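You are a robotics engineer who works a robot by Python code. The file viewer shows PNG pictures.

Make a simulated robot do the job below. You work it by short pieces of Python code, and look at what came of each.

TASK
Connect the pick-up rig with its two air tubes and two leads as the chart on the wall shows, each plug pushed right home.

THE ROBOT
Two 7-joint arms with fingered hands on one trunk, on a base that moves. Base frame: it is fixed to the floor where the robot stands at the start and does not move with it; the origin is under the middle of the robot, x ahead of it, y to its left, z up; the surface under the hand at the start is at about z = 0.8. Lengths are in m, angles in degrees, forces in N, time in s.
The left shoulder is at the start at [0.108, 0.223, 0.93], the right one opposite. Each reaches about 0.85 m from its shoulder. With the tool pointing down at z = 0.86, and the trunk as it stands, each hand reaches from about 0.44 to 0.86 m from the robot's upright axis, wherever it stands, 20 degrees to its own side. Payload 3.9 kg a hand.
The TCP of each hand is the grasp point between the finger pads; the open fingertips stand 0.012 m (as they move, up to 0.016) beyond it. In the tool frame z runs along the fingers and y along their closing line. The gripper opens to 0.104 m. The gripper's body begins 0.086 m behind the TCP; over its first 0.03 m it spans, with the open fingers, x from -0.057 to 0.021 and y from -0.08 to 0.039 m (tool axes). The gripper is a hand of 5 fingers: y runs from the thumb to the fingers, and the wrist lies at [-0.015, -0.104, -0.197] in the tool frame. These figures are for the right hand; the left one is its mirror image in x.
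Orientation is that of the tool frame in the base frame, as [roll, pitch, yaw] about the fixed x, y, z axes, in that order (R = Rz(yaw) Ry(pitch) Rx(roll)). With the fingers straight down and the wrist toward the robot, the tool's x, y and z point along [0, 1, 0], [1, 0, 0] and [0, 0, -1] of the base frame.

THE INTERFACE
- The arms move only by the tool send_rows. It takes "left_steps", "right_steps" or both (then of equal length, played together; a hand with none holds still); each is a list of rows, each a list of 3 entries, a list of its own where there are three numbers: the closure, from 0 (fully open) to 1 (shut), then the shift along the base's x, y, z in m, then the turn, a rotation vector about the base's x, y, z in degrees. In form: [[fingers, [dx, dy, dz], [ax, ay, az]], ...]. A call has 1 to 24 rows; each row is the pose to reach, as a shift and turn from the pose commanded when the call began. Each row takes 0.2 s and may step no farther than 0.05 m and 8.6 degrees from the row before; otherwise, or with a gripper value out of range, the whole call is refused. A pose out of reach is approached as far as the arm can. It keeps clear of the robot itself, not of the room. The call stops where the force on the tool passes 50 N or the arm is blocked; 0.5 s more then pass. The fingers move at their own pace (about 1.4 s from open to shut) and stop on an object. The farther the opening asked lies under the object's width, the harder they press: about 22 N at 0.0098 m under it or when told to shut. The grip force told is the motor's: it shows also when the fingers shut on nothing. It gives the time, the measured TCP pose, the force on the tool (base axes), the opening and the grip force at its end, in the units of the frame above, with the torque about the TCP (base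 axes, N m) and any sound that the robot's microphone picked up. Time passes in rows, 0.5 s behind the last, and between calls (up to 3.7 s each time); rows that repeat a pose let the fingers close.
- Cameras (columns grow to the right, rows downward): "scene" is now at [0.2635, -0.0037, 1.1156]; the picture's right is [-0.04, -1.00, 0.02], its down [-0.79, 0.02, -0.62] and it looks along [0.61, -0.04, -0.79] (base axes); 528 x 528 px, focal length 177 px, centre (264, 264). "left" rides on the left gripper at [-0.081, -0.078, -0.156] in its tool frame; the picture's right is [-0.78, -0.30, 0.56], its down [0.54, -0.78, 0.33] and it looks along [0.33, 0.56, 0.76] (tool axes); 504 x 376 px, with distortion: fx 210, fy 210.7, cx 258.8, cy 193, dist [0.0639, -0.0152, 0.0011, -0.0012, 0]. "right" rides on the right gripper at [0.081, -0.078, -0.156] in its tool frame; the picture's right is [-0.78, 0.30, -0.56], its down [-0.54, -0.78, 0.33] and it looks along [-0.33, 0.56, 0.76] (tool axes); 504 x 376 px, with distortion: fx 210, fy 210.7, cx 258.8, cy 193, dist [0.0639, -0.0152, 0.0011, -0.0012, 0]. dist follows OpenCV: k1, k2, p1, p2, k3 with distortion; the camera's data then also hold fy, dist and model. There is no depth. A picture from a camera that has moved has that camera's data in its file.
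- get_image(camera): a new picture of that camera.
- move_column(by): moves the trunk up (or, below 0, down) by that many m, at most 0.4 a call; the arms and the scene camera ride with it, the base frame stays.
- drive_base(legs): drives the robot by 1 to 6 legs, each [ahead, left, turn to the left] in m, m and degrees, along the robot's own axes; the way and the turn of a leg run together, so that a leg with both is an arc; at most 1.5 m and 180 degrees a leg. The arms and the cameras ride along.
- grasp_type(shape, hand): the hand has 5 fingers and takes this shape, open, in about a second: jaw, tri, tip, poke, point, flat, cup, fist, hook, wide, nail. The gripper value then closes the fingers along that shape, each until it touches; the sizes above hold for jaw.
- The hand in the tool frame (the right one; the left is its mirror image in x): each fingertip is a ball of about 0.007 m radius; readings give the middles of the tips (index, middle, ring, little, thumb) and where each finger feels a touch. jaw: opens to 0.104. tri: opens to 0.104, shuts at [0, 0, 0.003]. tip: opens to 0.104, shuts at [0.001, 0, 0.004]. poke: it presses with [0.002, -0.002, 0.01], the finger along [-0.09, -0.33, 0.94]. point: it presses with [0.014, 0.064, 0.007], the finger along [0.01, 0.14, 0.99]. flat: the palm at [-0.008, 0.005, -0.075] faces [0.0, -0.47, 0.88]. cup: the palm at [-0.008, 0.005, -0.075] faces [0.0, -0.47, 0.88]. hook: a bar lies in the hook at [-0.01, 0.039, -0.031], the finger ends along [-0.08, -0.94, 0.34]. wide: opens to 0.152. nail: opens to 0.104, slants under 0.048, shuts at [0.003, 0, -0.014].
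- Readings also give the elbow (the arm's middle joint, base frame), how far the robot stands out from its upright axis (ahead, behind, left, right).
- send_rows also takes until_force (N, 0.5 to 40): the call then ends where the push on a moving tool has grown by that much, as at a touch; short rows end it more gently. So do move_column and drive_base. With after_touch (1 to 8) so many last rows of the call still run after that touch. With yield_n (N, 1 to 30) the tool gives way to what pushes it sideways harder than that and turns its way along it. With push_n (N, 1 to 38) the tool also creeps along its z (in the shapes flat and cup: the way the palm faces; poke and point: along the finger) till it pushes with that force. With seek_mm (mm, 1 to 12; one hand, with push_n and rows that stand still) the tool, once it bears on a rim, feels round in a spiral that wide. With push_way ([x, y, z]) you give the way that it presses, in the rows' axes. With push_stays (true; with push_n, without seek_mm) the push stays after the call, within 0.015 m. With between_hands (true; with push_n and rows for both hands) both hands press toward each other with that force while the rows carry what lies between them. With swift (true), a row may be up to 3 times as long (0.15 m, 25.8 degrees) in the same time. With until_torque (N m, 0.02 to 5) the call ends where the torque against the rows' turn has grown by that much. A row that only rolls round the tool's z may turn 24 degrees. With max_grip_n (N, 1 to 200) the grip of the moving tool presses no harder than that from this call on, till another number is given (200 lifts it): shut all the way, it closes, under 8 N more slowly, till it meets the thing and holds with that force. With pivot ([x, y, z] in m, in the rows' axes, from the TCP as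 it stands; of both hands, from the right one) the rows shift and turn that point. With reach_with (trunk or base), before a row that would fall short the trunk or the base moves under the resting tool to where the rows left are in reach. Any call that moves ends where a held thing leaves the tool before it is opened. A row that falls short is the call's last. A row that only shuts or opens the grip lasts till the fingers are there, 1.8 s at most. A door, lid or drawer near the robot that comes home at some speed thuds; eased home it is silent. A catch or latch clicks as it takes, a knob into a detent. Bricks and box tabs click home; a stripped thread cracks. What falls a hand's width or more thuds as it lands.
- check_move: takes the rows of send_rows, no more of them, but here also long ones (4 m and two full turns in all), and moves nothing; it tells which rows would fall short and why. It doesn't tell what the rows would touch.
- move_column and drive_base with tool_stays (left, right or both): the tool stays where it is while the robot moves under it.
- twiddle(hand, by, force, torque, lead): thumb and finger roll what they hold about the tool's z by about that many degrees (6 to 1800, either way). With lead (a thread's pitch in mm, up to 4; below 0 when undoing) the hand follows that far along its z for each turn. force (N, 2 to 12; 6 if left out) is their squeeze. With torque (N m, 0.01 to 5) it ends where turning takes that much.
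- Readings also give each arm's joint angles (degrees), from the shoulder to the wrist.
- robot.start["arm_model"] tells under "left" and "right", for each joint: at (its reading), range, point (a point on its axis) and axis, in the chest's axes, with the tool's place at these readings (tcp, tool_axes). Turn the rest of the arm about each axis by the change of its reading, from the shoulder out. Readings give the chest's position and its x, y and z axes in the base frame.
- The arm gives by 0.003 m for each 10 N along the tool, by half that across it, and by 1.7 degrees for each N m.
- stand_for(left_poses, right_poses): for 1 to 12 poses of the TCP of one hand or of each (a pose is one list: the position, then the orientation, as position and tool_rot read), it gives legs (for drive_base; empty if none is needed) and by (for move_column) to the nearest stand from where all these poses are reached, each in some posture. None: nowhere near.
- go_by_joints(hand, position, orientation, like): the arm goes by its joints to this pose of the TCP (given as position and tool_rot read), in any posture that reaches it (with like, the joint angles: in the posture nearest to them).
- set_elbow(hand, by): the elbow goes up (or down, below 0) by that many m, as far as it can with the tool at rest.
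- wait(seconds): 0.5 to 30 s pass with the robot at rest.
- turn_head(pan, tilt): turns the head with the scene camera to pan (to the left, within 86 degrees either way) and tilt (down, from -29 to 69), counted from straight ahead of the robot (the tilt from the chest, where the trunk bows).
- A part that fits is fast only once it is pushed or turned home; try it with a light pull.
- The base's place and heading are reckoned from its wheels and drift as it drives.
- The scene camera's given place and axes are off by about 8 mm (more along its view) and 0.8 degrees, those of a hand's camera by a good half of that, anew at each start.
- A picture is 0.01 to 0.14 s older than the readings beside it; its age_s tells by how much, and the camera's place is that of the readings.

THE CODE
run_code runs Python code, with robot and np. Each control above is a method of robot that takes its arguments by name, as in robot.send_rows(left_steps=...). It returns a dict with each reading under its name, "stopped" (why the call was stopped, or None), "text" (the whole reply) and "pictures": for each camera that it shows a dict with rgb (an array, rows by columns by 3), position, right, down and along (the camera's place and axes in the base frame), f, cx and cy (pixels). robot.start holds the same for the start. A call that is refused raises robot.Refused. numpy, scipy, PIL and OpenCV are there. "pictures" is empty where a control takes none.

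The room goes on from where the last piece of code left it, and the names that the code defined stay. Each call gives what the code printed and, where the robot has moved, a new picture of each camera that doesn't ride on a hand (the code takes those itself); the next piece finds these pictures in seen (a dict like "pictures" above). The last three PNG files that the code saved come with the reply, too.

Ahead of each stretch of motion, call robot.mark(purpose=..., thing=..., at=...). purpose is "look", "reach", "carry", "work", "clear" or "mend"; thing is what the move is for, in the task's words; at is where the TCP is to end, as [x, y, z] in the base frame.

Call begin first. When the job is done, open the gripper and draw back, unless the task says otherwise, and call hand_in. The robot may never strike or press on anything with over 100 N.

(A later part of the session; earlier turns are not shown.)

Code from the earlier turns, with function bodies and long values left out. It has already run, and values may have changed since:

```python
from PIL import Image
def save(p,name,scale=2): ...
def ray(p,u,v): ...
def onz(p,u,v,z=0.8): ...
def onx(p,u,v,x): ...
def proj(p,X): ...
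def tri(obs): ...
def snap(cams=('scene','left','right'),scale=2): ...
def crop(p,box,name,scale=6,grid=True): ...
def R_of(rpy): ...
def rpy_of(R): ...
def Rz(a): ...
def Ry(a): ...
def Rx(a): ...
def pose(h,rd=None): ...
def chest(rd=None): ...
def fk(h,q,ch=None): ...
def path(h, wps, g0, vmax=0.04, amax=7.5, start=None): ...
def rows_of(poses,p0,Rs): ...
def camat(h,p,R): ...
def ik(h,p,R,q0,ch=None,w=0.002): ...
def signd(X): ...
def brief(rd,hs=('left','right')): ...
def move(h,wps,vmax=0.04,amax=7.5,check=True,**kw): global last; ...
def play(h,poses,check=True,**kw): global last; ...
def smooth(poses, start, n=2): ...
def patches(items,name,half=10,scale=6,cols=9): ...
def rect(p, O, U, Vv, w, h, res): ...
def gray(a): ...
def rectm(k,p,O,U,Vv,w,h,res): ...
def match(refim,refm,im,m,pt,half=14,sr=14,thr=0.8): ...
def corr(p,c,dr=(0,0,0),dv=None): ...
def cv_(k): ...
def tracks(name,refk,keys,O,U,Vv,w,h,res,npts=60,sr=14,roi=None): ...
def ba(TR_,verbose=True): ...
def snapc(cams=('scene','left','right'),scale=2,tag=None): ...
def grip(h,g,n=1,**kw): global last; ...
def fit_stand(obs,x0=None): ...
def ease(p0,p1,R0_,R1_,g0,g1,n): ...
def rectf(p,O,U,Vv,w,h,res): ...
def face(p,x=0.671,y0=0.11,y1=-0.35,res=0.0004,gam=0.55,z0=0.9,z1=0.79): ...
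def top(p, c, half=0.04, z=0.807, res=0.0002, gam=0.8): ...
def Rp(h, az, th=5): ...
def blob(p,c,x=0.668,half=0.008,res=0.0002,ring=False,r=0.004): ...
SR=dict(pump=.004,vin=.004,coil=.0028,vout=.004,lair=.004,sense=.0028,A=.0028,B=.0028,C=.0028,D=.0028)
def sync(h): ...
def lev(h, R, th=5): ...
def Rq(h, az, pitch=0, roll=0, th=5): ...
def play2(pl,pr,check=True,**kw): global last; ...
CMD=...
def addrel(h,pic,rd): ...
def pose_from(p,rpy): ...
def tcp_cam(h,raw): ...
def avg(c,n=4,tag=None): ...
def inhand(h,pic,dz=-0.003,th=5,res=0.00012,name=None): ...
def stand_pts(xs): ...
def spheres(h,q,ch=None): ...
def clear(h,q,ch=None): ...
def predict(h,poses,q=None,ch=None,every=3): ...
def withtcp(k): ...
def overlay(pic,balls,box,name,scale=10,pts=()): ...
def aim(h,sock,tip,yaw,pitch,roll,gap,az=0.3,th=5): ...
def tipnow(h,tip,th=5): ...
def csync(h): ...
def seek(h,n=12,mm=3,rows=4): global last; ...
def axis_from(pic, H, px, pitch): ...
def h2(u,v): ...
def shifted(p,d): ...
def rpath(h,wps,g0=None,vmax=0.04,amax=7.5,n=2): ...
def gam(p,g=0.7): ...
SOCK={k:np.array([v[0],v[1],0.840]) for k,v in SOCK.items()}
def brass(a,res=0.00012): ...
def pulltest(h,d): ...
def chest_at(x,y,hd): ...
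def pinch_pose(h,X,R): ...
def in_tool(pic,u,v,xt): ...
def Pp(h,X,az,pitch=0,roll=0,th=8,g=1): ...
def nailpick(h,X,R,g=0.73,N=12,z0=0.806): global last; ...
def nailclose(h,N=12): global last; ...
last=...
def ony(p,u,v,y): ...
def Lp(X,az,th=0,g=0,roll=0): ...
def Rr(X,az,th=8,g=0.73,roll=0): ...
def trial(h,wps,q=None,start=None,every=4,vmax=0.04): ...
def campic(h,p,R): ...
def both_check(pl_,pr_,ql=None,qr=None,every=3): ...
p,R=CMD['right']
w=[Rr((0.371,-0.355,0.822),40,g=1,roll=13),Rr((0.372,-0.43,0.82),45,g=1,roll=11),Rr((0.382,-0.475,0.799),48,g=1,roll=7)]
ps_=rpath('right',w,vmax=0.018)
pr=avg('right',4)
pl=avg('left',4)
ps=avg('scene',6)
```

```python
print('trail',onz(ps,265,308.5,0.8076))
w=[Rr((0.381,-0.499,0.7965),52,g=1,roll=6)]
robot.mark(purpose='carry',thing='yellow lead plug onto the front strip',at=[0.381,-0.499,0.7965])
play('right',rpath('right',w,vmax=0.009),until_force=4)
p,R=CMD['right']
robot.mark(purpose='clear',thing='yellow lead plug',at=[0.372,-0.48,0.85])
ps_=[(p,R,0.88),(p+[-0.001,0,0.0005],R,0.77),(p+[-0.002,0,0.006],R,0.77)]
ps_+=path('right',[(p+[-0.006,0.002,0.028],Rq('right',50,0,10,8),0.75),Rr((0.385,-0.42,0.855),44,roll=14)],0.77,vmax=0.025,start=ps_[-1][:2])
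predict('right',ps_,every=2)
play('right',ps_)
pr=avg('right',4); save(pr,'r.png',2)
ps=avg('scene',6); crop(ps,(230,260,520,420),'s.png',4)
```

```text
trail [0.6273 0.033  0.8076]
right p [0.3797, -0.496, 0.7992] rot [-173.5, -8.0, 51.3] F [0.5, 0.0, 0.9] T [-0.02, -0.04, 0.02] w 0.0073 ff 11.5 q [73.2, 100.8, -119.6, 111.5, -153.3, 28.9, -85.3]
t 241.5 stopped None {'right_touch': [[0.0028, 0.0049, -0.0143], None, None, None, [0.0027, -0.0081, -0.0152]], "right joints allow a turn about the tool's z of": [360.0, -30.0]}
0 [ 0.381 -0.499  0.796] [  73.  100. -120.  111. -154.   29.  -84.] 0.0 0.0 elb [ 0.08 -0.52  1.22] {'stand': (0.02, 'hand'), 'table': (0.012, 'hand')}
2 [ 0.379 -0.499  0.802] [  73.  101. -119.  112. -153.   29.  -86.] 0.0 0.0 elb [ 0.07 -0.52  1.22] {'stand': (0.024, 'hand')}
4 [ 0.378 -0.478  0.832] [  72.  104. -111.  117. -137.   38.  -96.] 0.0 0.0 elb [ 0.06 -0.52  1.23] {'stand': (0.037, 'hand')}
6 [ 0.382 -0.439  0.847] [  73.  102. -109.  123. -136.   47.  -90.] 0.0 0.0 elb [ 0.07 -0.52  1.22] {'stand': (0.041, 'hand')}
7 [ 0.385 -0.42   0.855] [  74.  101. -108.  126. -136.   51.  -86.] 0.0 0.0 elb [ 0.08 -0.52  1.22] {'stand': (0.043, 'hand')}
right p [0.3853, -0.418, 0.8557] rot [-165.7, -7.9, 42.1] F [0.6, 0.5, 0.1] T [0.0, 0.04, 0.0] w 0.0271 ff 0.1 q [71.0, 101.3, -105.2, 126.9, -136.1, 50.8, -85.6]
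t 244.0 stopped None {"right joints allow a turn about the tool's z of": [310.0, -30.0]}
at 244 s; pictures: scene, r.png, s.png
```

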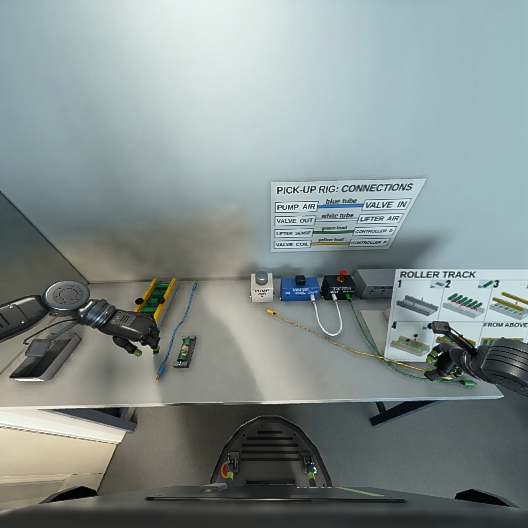

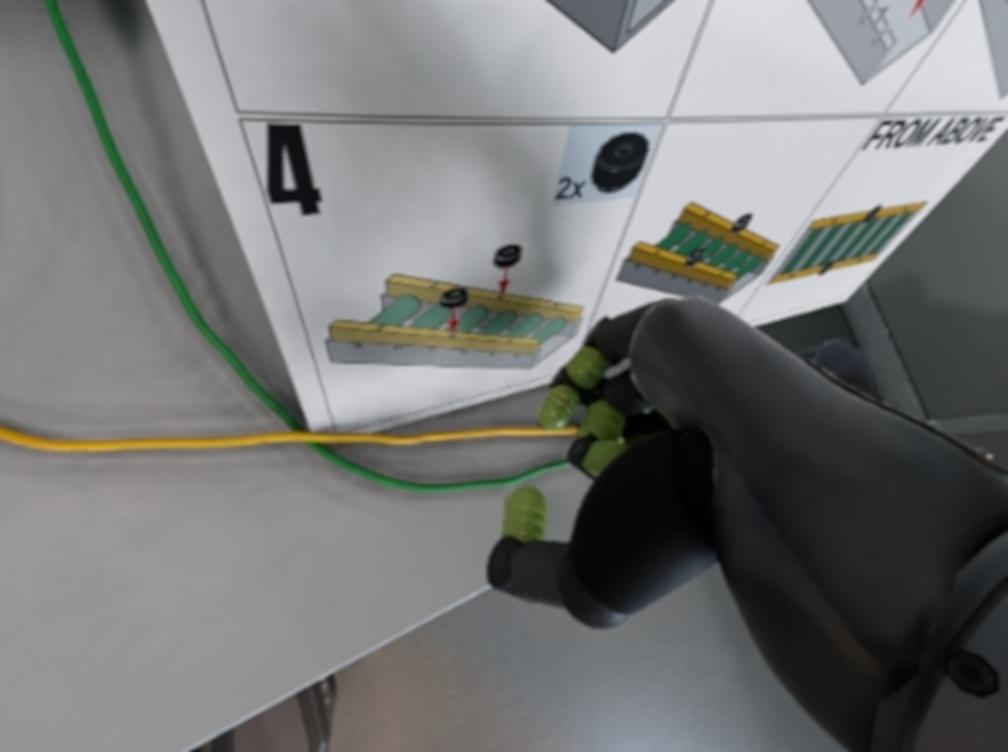

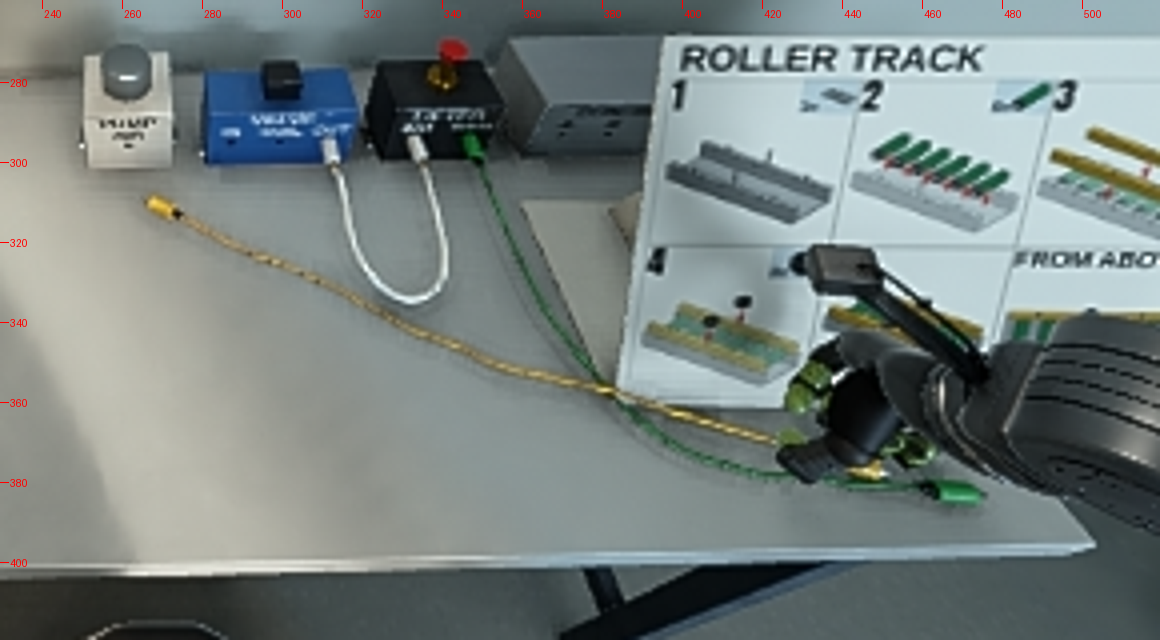

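```python
X=onz(ps,269.5,311,0.8076); print(X,onz(ps,280,317,0.804))
w=[Rr((0.395,-0.33,0.865),38,roll=14),Rr((0.45,-0.19,0.872),38,roll=10),Rr((0.56,-0.04,0.862),48,roll=2),Rr((X[0]-0.003,X[1]-0.002,0.832),53)]
csync('right'); ps_=rpath('right',w,vmax=0.035)
q=predict('right',ps_,every=2)
print(predict('right',[(pinch_pose('right',[X[0],X[1],0.8075],Rq('right',53,0,0,8)),Rq('right',53,0,0,8),0.73)],q=q))
robot.mark(purpose='reach',thing='other yellow lead plug',at=[float(X[0]),float(X[1]),0.793])
play('right',ps_)
pr=avg('right',6); save(pr,'r.png',2)
Image.fromarray(top(pr,(0.625,0.012),half=0.05,z=0.8076,res=0.00012)).save('a.png')
```

```text
[0.615  0.0153 0.8076] [ 0.5892 -0.025   0.804 ]
0 [ 0.389 -0.388  0.859] [  72.   98. -105.  131. -139.   57.  -77.] 0.0 0.0 elb [ 0.1  -0.52  1.22] {'stand': (0.043, 'hand')}
2 [ 0.398 -0.33   0.864] [  72.   88. -105.  136. -142.   70.  -62.] 0.0 0.0 elb [ 0.15 -0.52  1.2 ] {'stand': (0.042, 'hand')}
4 [ 0.417 -0.274  0.868] [  72.   75. -104.  138. -143.   81.  -52.] 0.0 0.0 elb [ 0.22 -0.51  1.18] {'stand': (0.038, 'hand')}
6 [ 0.439 -0.218  0.87 ] [  72.   61. -102.  136. -141.   90.  -44.] 0.0 0.0 elb [ 0.29 -0.48  1.15] {}
8 [ 0.469 -0.165  0.87 ] [  73.   48. -101.  130. -140.   96.  -40.] 0.0 0.0 elb [ 0.35 -0.43  1.14] {}
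10 [ 0.505 -0.115  0.867] [  73.   37. -100.  122. -140.   98.  -42.] 0.0 0.0 elb [ 0.39 -0.38  1.13] {}
12 [ 0.542 -0.065  0.863] [  74.   26. -100.  111. -140.   97.  -45.] 0.0 0.0 elb [ 0.41 -0.33  1.12] {}
14 [ 0.577 -0.023  0.851] [  74.   18. -101.  100. -141.   94.  -49.] 0.0 0.0 elb [ 0.43 -0.28  1.12] {}
16 [0.612 0.013 0.832] [  73.   11. -102.   87. -143.   88.  -54.] 0.0 0.0 elb [ 0.44 -0.24  1.11] {'pump': (0.019, 'hand'), 'cyl': (0.04, 'hand'), 'valve': (0.024, 'hand')}
0 [0.614 0.015 0.792] [  70.    9. -104.   82. -146.   84.  -54.] 0.0 0.0 elb [ 0.43 -0.23  1.09] {'pump': (0.015, 'hand'), 'cyl': (0.038, 'hand'), 'valve': (0.022, 'hand'), 'table': (0.01, 'hand')}
[  69.6319    8.7107 -104.1617   81.7419 -145.7956   83.5408  -53.6027]
right p [0.6097, 0.0108, 0.8289] rot [-179.6, -7.9, 52.6] F [-0.3, 0.3, 1.1] T [-0.04, 0.0, 0.0] w 0.0271 ff 0.0 q [75.1, 11.2, -104.4, 89.2, -141.2, 87.2, -51.8]
t 248.6 stopped None {"right joints allow a turn about the tool's z of": [290.0, -130.0]}
at 249 s; pictures: scene, r.png, a.png
```

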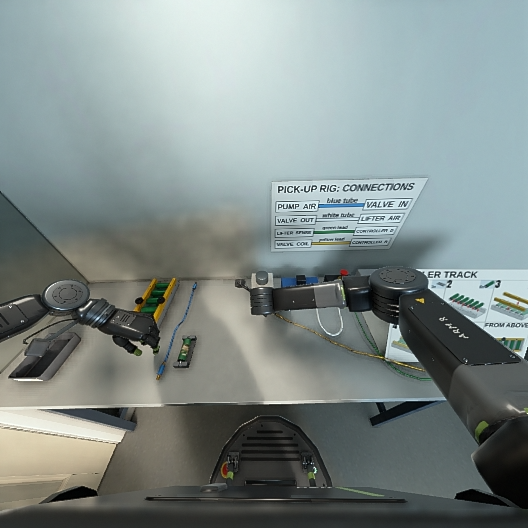

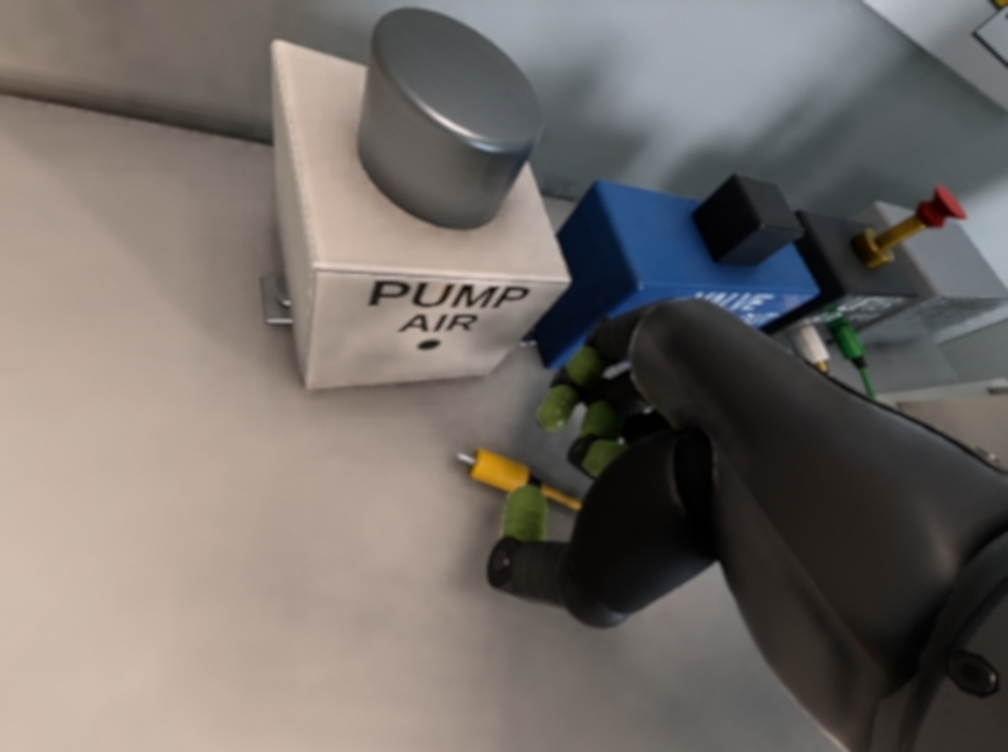

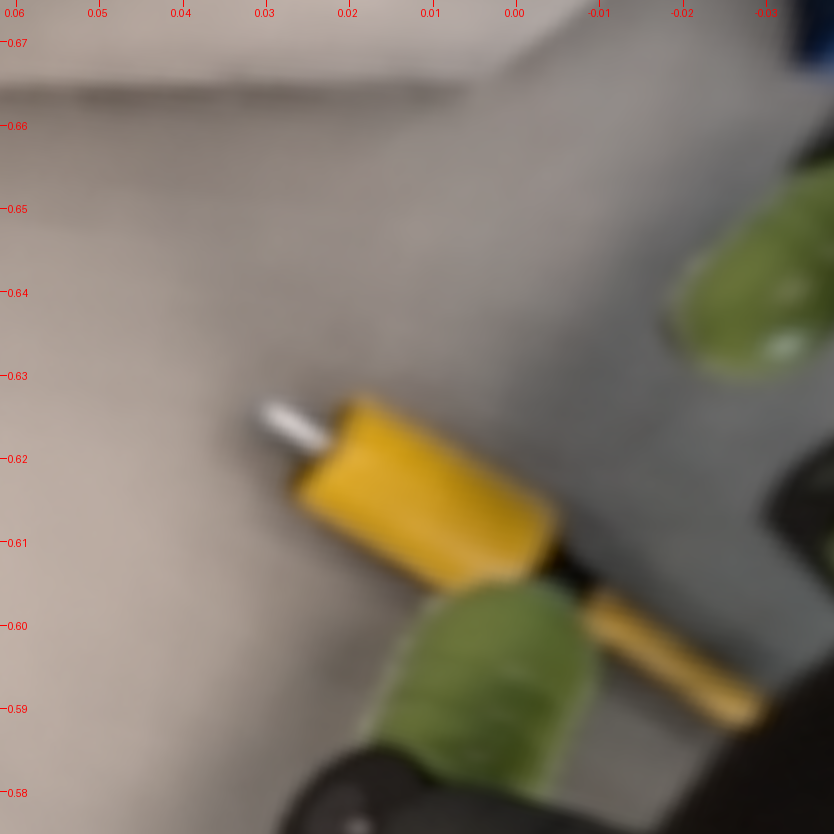

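```python
CMD['right']=pr['tcp']
pic=nailpick('right',(0.6135,0.0085),Rq('right',58,0,0,8))
if pic is not None:
    Image.fromarray(top(pic,(0.625,0.012),half=0.05,z=0.8076,res=0.00012)).save('a.png')
    inhand('right',pic,0.0148,8,name='b.png'); print(pic['tcp'][0])
```

```text
right p [0.6124, 0.0073, 0.8012] rot [-179.8, -7.8, 58.1] F [0.7, 0.9, 0.4] T [0.04, 0.01, 0.0] w 0.0271 ff 0.1 q [73.3, 12.0, -107.2, 87.5, -144.5, 80.8, -54.7]
t 249.4 stopped None {"right joints allow a turn about the tool's z of": [110.0, -130.0]}
right p [0.6126, 0.0084, 0.7928] rot [-179.8, -7.8, 57.9] F [0.9, 0.0, 0.4] T [0.05, 0.01, -0.01] w 0.0284 ff 0.1 q [72.5, 11.5, -107.7, 86.1, -145.1, 79.9, -54.5]
t 250.9 stopped stopped in row 4 (right hand): the force on the tool changed by as much as was asked; the commanded pose now lies on the row's line, as far along as the tool got {"right joints allow a turn about the tool's z of": [100.0, -130.0], 'stopped in row 4 (right hand)': "the force on the tool changed by as much as was asked; the commanded pose now lies on the row's line, as far along as the tool got"}
[0.614  0.0086 0.7928]
at 251 s; pictures: scene, a.png, b.png
```

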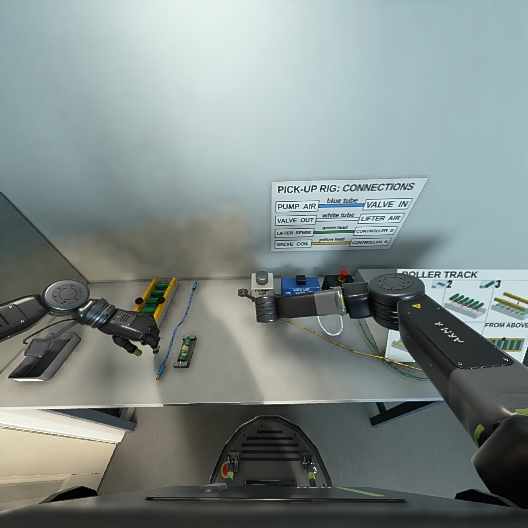

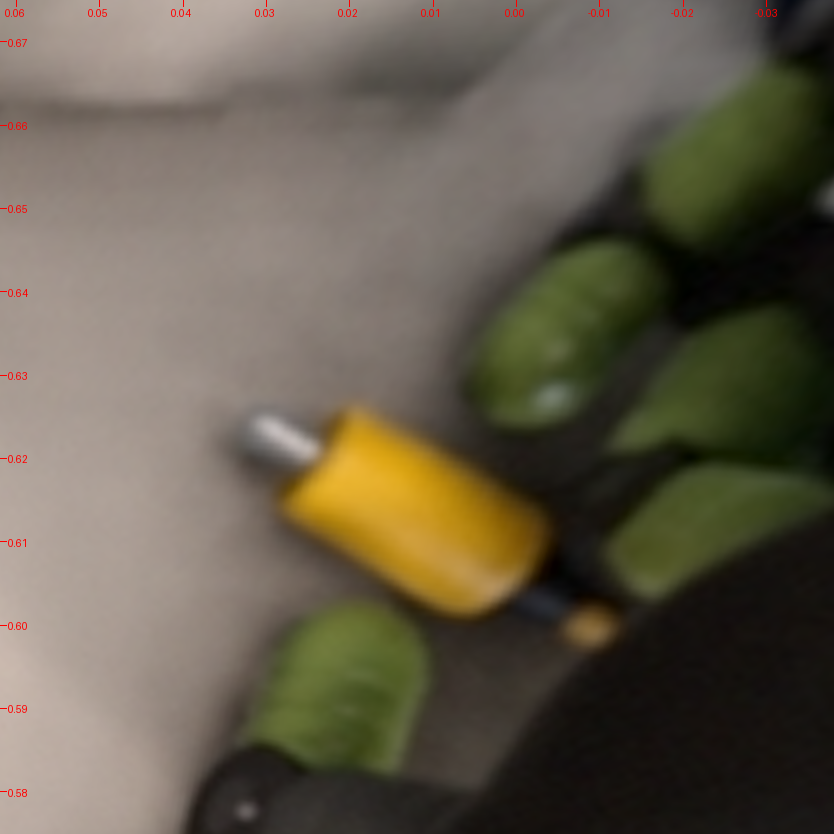

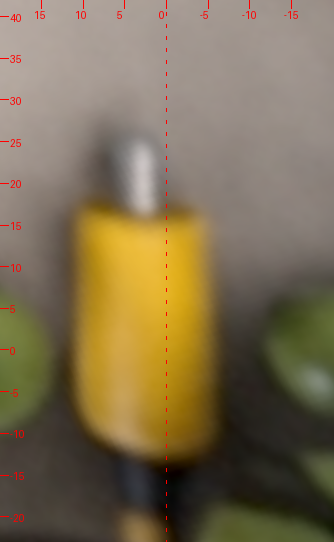

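```python
pic=nailclose('right',12)
inhand('right',pic,0.0148,8,name='b.png')
p,R=CMD['right']
w=[(p+[-0.002,-0.002,0.016],R,1),Pp('right',(0.59,-0.03,0.848),42,0,0),Pp('right',(0.56,-0.085,0.862),18,0,-2)]
ps_=rpath('right',w,vmax=0.016,amax=6)
predict('right',ps_,every=3)
if last['right_grip_width']>0.004:
    robot.mark(purpose='carry',thing='yellow lead plug to VALVE COIL',at=[0.63,-0.111,0.826])
    play('right',ps_)
pr=avg('right',8); save(pr,'r.png',2); pl=avg('left',10); save(pl,'l.png',2)
```

```text
right p [0.6136, 0.0088, 0.7917] rot [-179.8, -7.9, 58.0] F [-0.6, -0.1, 2.1] T [-0.02, 0.03, 0.01] w 0.0105 ff 12.2 q [72.4, 11.3, -107.7, 85.7, -145.2, 79.7, -54.5]
t 252.2 stopped None {'left_mean force': [-0.02, 0.22, 0.14], 'right_mean force': [-0.13, 0.08, 3.23], 'right_touch': [[0.0029, 0.0062, -0.0123], None, None, None, [0.0026, -0.0097, -0.0127]], "right joints allow a turn about the tool's z of": [100.0, -130.0]}
[[0.0025, 0.0106, -0.0141], [-0.0082, -0.0042, -0.049], [-0.025, -0.0071, -0.057], [-0.0357, -0.0075, -0.0632], [0.003, -0.0138, -0.0158]]
0 [0.614 0.007 0.8  ] [  73.   12. -107.   86. -145.   80.  -55.] 0.0 0.0 elb [ 0.43 -0.25  1.11] {'pump': (0.017, 'hand'), 'cyl': (0.04, 'hand'), 'valve': (0.019, 'hand')}
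3 [ 0.601 -0.012  0.821] [  74.   14. -105.   91. -142.   88.  -49.] 0.0 0.0 elb [ 0.43 -0.26  1.11] {'pump': (0.043, 'hand'), 'valve': (0.028, 'hand')}
6 [ 0.583 -0.042  0.836] [  74.   16. -103.   95. -139.   98.  -39.] 0.0 0.0 elb [ 0.43 -0.27  1.11] {}
9 [ 0.565 -0.075  0.844] [  72.   18. -100.   97. -135.  107.  -29.] 0.0 0.0 elb [ 0.43 -0.28  1.11] {}
10 [ 0.559 -0.086  0.847] [  72.   18.  -99.   98. -134.  110.  -25.] 0.0 0.0 elb [ 0.43 -0.28  1.11] {}
right p [0.5569, -0.0862, 0.8464] rot [177.8, -7.9, 18.4] F [0.5, 0.3, 0.2] T [-0.02, 0.02, 0.01] w 0.0078 ff 11.9 q [82.0, 15.6, -112.2, 98.2, -123.2, 101.8, -17.3]
t 255.0 stopped None {'right_touch': [[0.0044, 0.0059, -0.0126], None, None, None, [0.0031, -0.0083, -0.0142]], "right joints allow a turn about the tool's z of": [230.0, -80.0]}
at 255 s; pictures: scene, b.png, r.png, l.png
```

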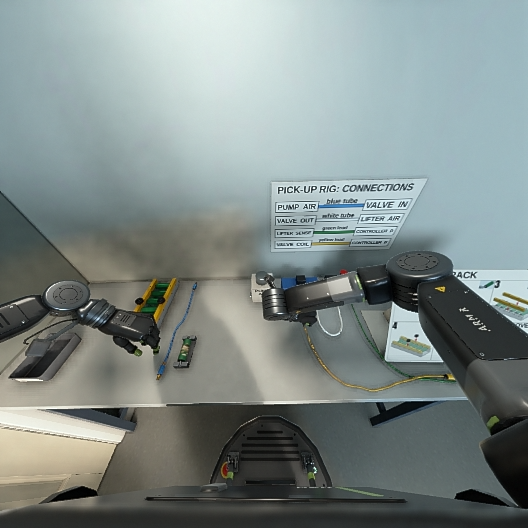

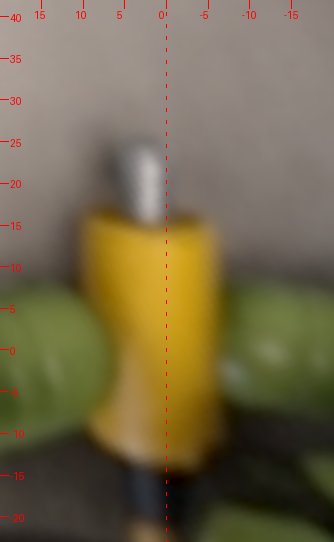

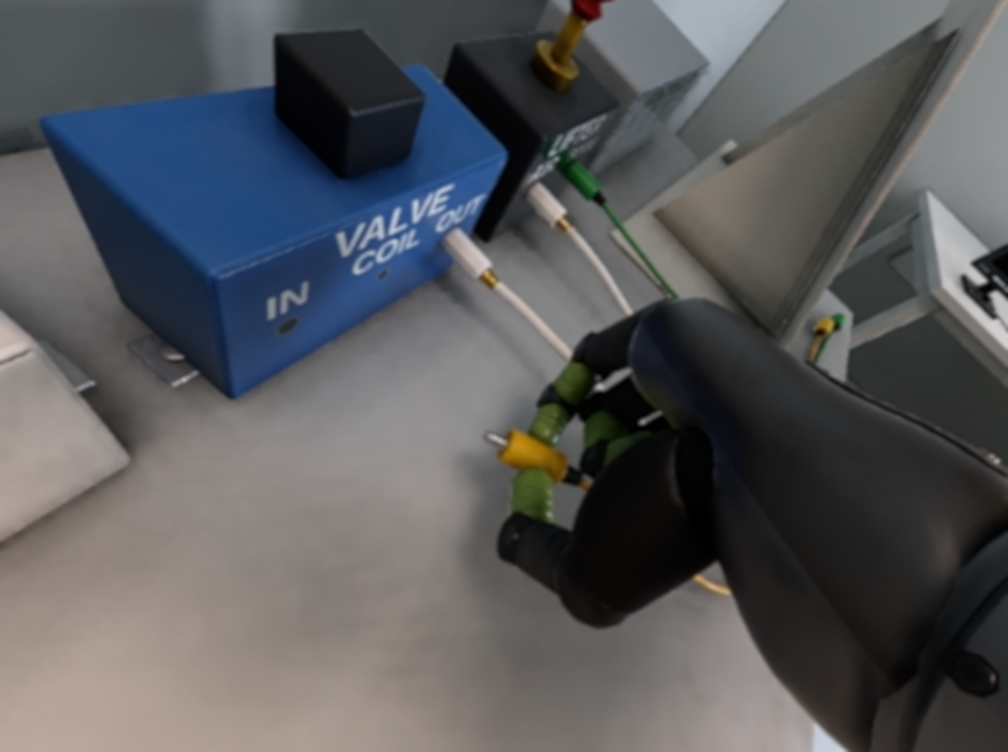

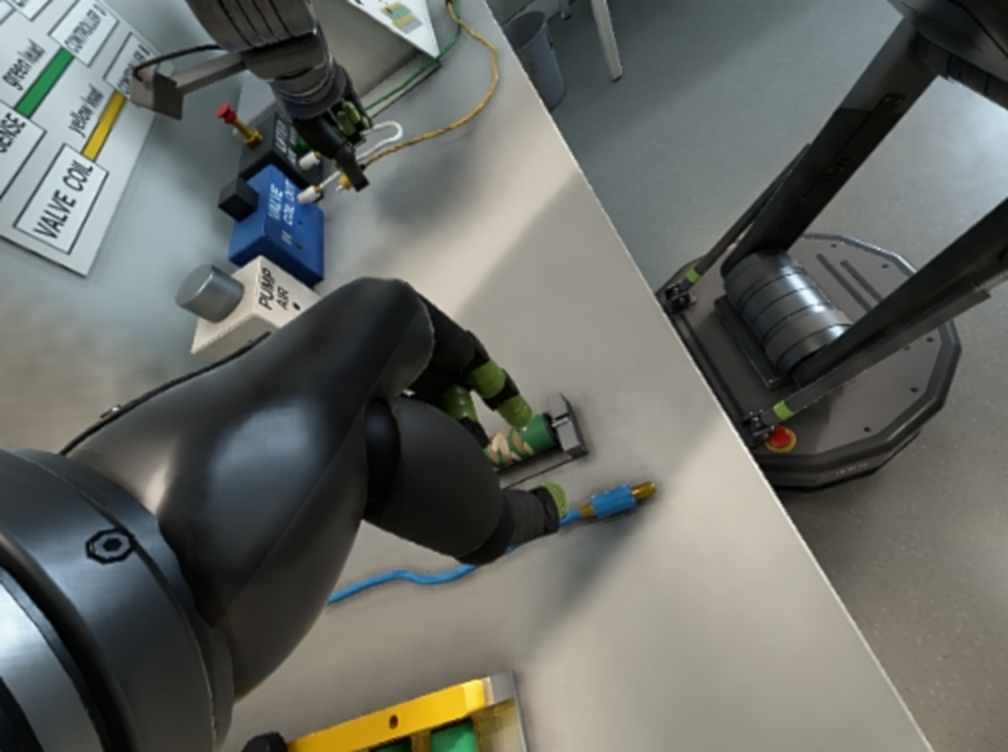

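```python
for n in('vin','coil'):
    X,mx=blob(pr,SOCK[n][1:]+[-0.0035,0],x=SOCK[n][0],r=SR[n]); print(n,X.round(4),round(mx,2))
crop(pr,(232,205,302,255),'a.png',12)
crop(pl,(145,70,195,115),'b.png',16)
crop(pr,(130,100,260,175),'c.png',8)
p,R=pr['tcp']; F=lev('right',R,8); print(p, proj(pl,p+F@[0.0255,0.003,0.0145]),proj(pl,p+F@[-0.015,0.002,0.0145]),proj(pl,[0.636,-0.160,0.84]))
```

```text
vin [ 0.6675 -0.0617  0.836 ] 0.83
coil [ 0.668  -0.1139  0.8352] 0.82
[ 0.5575 -0.0865  0.846 ] [[167.6778  95.3716]] [[179.8447  83.2682]] [[157.6696  94.2819]]
at 255 s; pictures: a.png, b.png, c.png
```

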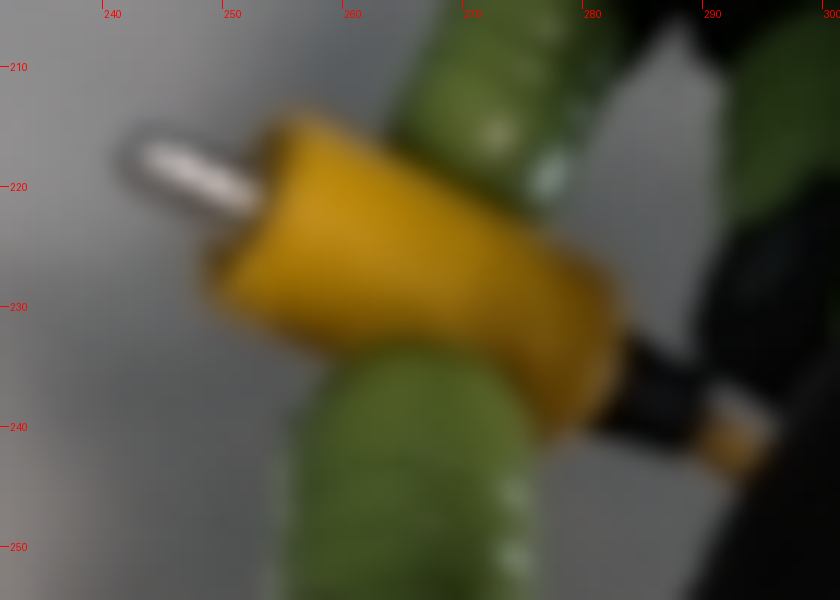

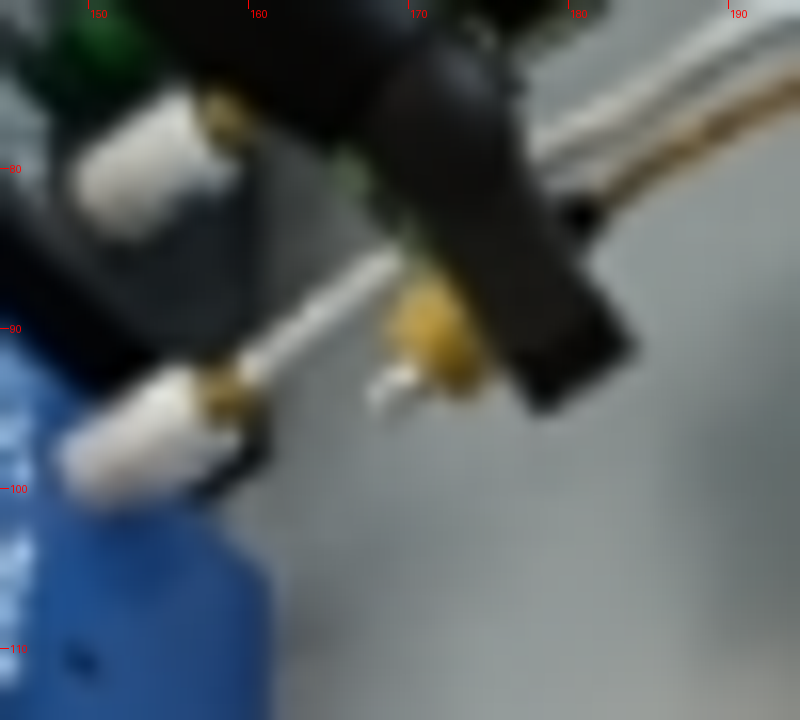

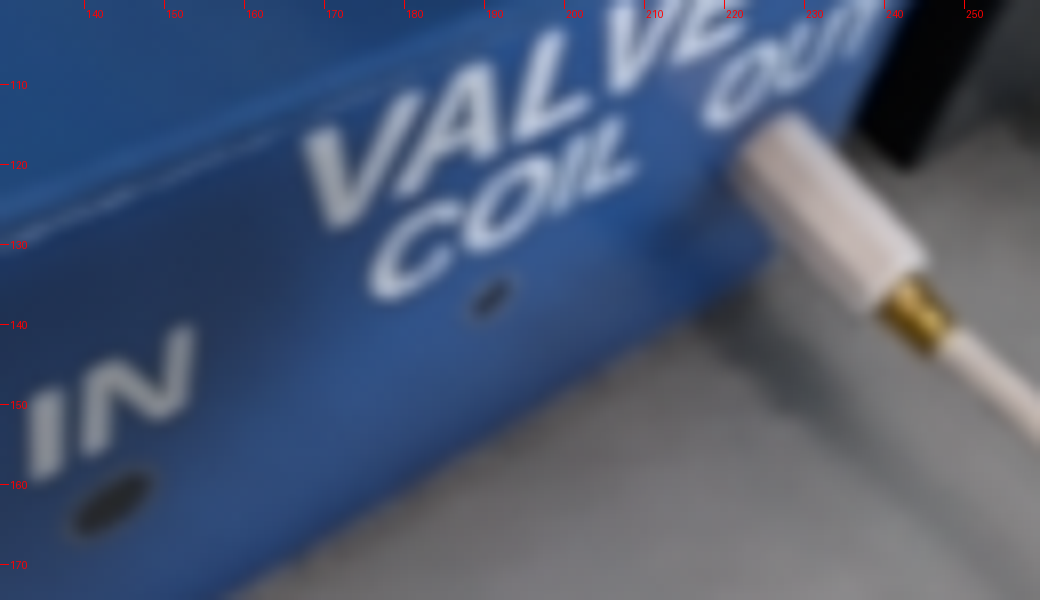

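```python
def inh(pic,h,u,v,dz,th=8):
    p,R=pic['tcp']; F=lev(h,R,th); o,d=ray(pic,u,v); t=((p+F@[0,0,dz]-o)@F[:,2])/(d@F[:,2]); return F.T@(o+d*t-p)
tipY=inh(pr,'right',241.6,216.8,0.015); fer=inh(pr,'right',289.5,239.6,0.0148); yaw=np.degrees(np.arctan2(tipY[1]-fer[1],tipY[0]-fer[0])); print(tipY,fer,yaw)
print(onz(pr,190.8,137,0.84),onz(pr,143.3,162.6,0.84),onz(pr,244.3,139,0.84))
sk=np.array([0.668,-0.1108,0.8398])
a,B=aim('right',sk,tipY,yaw*0.7,0,-11,0.013,th=8)
a0,B0=aim('right',sk+[0,0.002,0.008],tipY,yaw*0.7,0,-9,0.045,az=4,th=8)
CMD['right']=pr['tcp']
ps_=rpath('right',[(a0,B0,1),(a,B,1)],vmax=0.015,amax=6)
predict('right',ps_,every=2)
play('right',ps_)
pr=avg('right',8); save(pr,'r.png',2); pl=avg('left',10)
Image.fromarray(top(pr,(0.65,-0.125),half=0.05,z=0.840,res=0.00012)).save('a.png')
crop(pl,(135,80,185,125),'b.png',16)
p,R=pr['tcp']; F=lev('right',R,8); print(a,p,p+F@tipY,pr['position'])
```

```text
[0.0259 0.0037 0.015 ] [-0.0195  0.0011  0.0148] 3.3878585756821646
[ 0.6658 -0.1103  0.84  ] [ 0.6656 -0.0599  0.84  ] [ 0.6352 -0.1597  0.84  ]
0 [ 0.568 -0.095  0.843] [  81.   14. -112.   93. -122.  103.  -17.] 0.0 0.0 elb [ 0.44 -0.26  1.15] {}
2 [ 0.588 -0.11   0.837] [  80.   12. -112.   84. -120.  105.  -16.] 0.0 0.0 elb [ 0.44 -0.25  1.14] {}
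4 [ 0.608 -0.117  0.831] [  79.    8. -112.   74. -119.  106.  -18.] 0.0 0.0 elb [ 0.45 -0.23  1.14] {}
6 [ 0.629 -0.116  0.826] [  77.    4. -112.   64. -119.  105.  -21.] 0.0 0.0 elb [ 0.45 -0.2   1.13] {'cyl': (0.04, 'cam'), 'valve': (0.023, 'hand')}
right p [0.6288, -0.1177, 0.8253] rot [169.0, -8.3, -0.7] F [-0.1, -0.2, 0.3] T [0.0, 0.01, -0.02] w 0.0078 ff 12.2 q [79.5, 4.4, -115.1, 65.4, -115.6, 103.7, -19.2]
t 257.0 stopped None {'right_touch': [[0.0033, 0.006, -0.0132], None, None, None, [0.0029, -0.0078, -0.0139]], "right joints allow a turn about the tool's z of": [210.0, -140.0]}
[ 0.629  -0.1165  0.8256] [ 0.6301 -0.1173  0.826 ] [ 0.6561 -0.1118  0.8402] [ 0.6931 -0.014   0.9686]
at 257 s; pictures: scene, r.png, a.png, b.png
```

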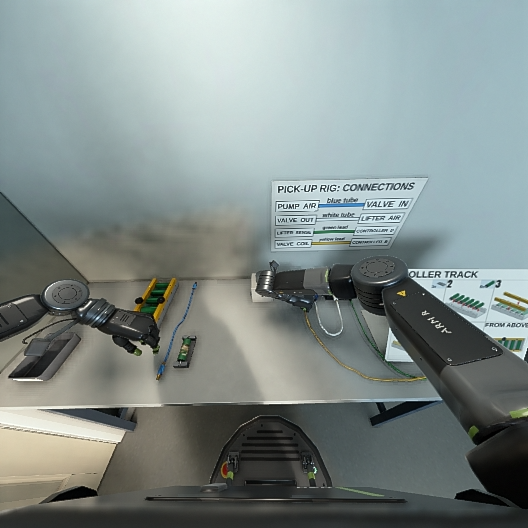

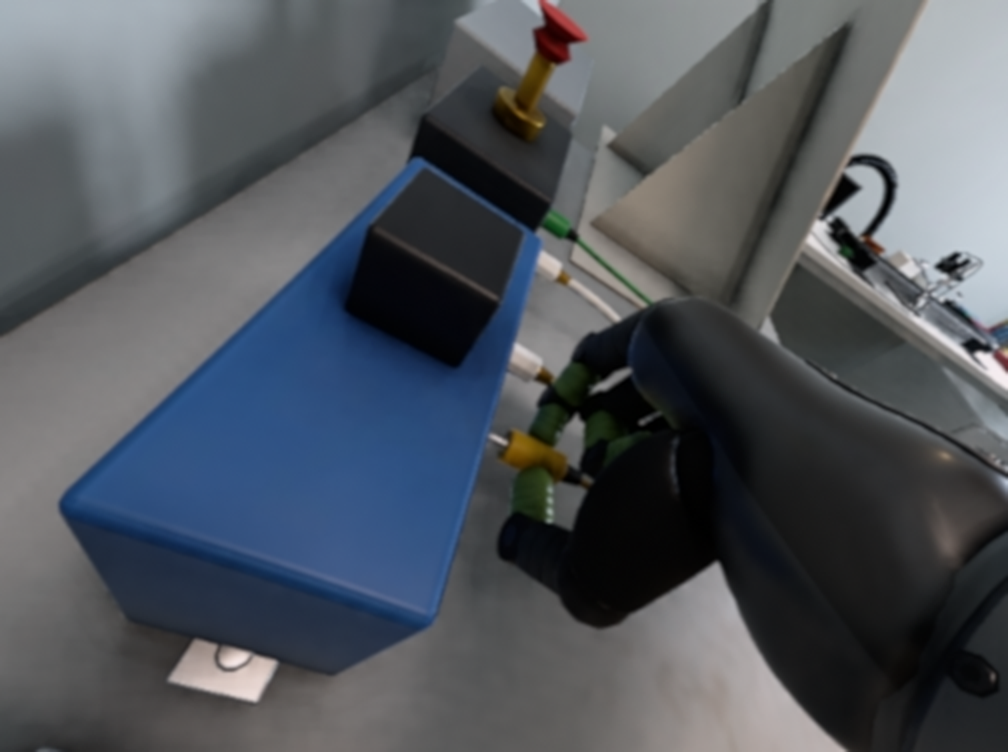

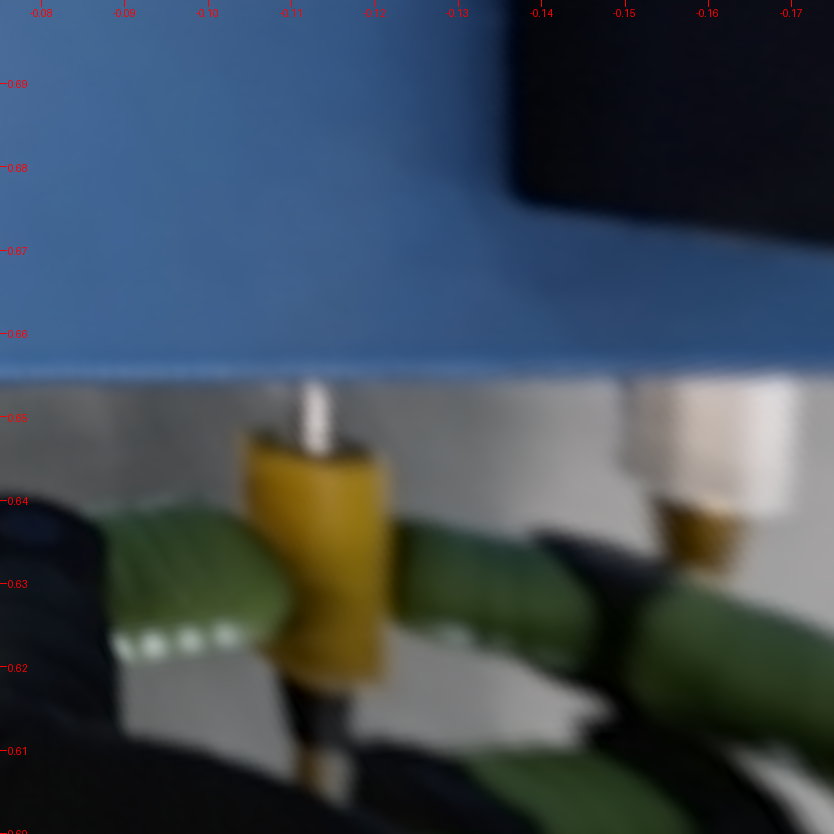

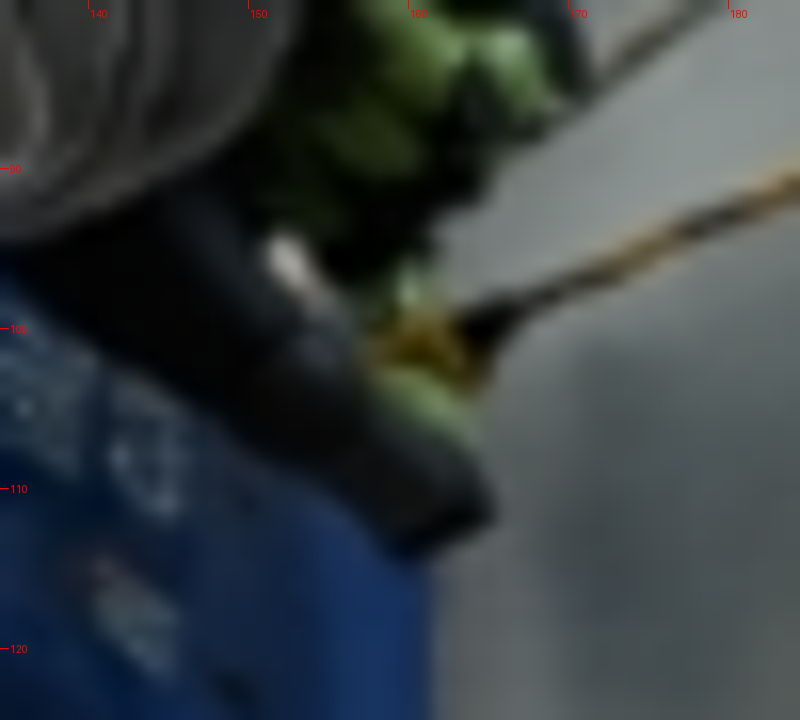

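```python
p,R=pr['tcp']; CMD['right']=(p,R)
d=np.array([0,0.0021,-0.0005])
robot.mark(purpose='work',thing='push yellow lead plug into VALVE COIL',at=list(map(float,p+d+[0.022,0,0])))
ps_=path('right',[(p+d+[0.004,0,0],R,1),(p+d+[0.021,0,0],R,1)],1,vmax=0.003,start=CMD['right'])
play('right',ps_,until_force=5,check=False)
pr=avg('right',6); p,R=pr['tcp']; print('tip',p+lev('right',R,8)@tipY)
Image.fromarray(top(pr,(0.65,-0.125),half=0.05,z=0.840,res=0.00012)).save('a.png')
pl=avg('left',10); crop(pl,(135,80,185,125),'b.png',16)
```

```text
right p [0.6439, -0.1145, 0.8233] rot [169.0, -8.4, -0.7] F [-0.7, -0.1, -1.0] T [-0.01, -0.03, -0.01] w 0.0074 ff 12.2 q [79.1, 2.3, -115.2, 60.1, -115.8, 102.3, -22.1]
t 259.1 stopped stopped in row 8 (right hand): the force on the tool changed by as much as was asked; the commanded pose now lies on the row's line, as far along as the tool got {'right_touch': [[0.0036, 0.0063, -0.0136], None, None, None, [0.0035, -0.009, -0.0138]], "right joints allow a turn about the tool's z of": [90.0, -140.0], 'stopped in row 8 (right hand)': "the force on the tool changed by as much as was asked; the commanded pose now lies on the row's line, as far along as the tool got"}
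tip [ 0.6699 -0.1092  0.8386]
at 259 s; pictures: scene, a.png, b.png
```

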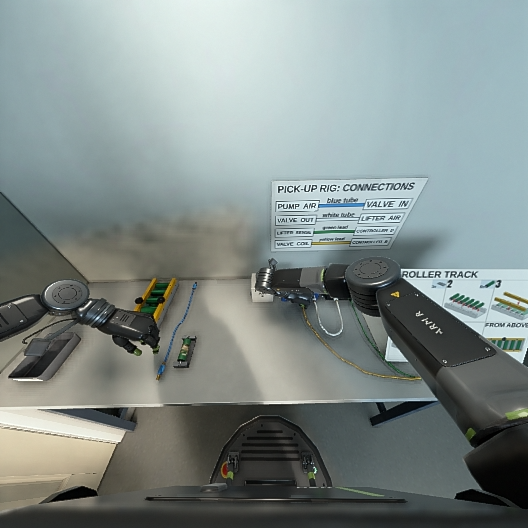

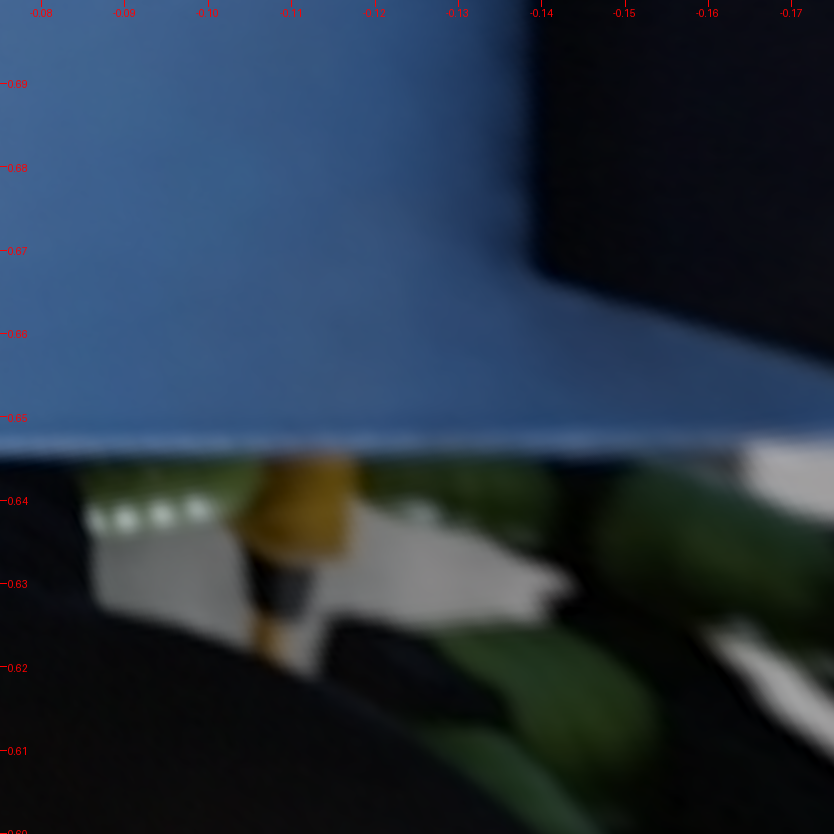

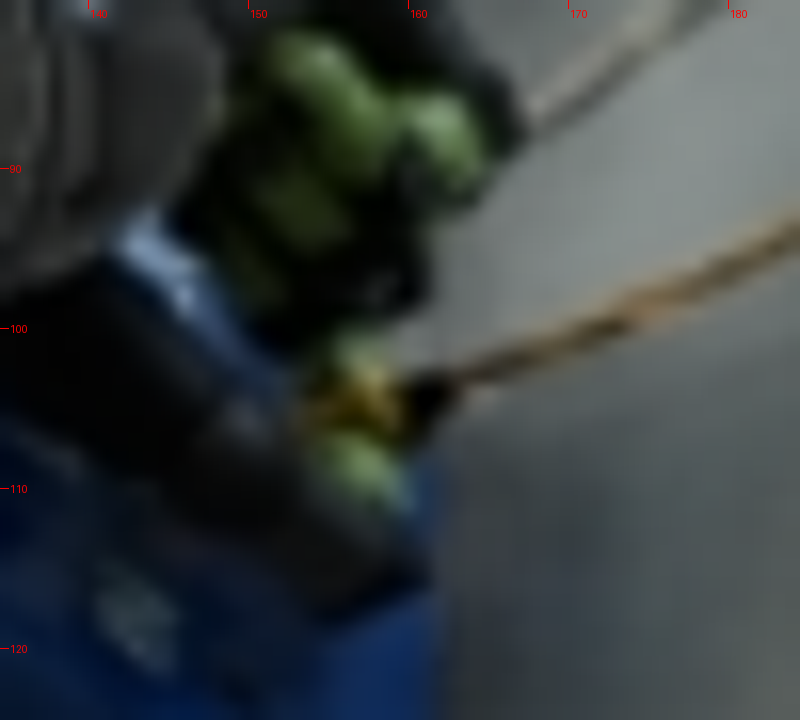

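```python
p,R=pr['tcp']; CMD['right']=(p,R)
d=np.array([0,-0.001,0.0012])
ps_=path('right',[(p+d+[0.003,0,0],R,1),(p+d+[0.019,0,0],R,1)],1,vmax=0.0032,start=CMD['right'])
play('right',ps_,until_force=25,max_grip_n=200,check=False)
pr=avg('right',6); p,R=pr['tcp']; print('tip',p+lev('right',R,8)@tipY,CMD['right'][0])
Image.fromarray(top(pr,(0.65,-0.125),half=0.05,z=0.840,res=0.00012)).save('a.png')
pl=avg('left',10); crop(pl,(135,80,185,125),'b.png',16)
```

```text
right p [0.6535, -0.1135, 0.8251] rot [168.7, -8.3, -0.8] F [-21.7, -0.3, 3.3] T [0.03, -0.33, 0.01] w 0.0074 ff 22.0 q [78.6, 0.3, -115.4, 54.4, -115.7, 101.0, -25.7]
t 261.1 stopped None {'right_touch': [[0.0035, 0.0054, -0.0143], None, None, None, [0.0, -0.0069, -0.0145]], "right joints allow a turn about the tool's z of": [40.0, -140.0], 'heard': 'snap'}
tip [ 0.6809 -0.1088  0.84  ] [ 0.663  -0.1158  0.8255]
at 261 s; pictures: scene, a.png, b.png
```

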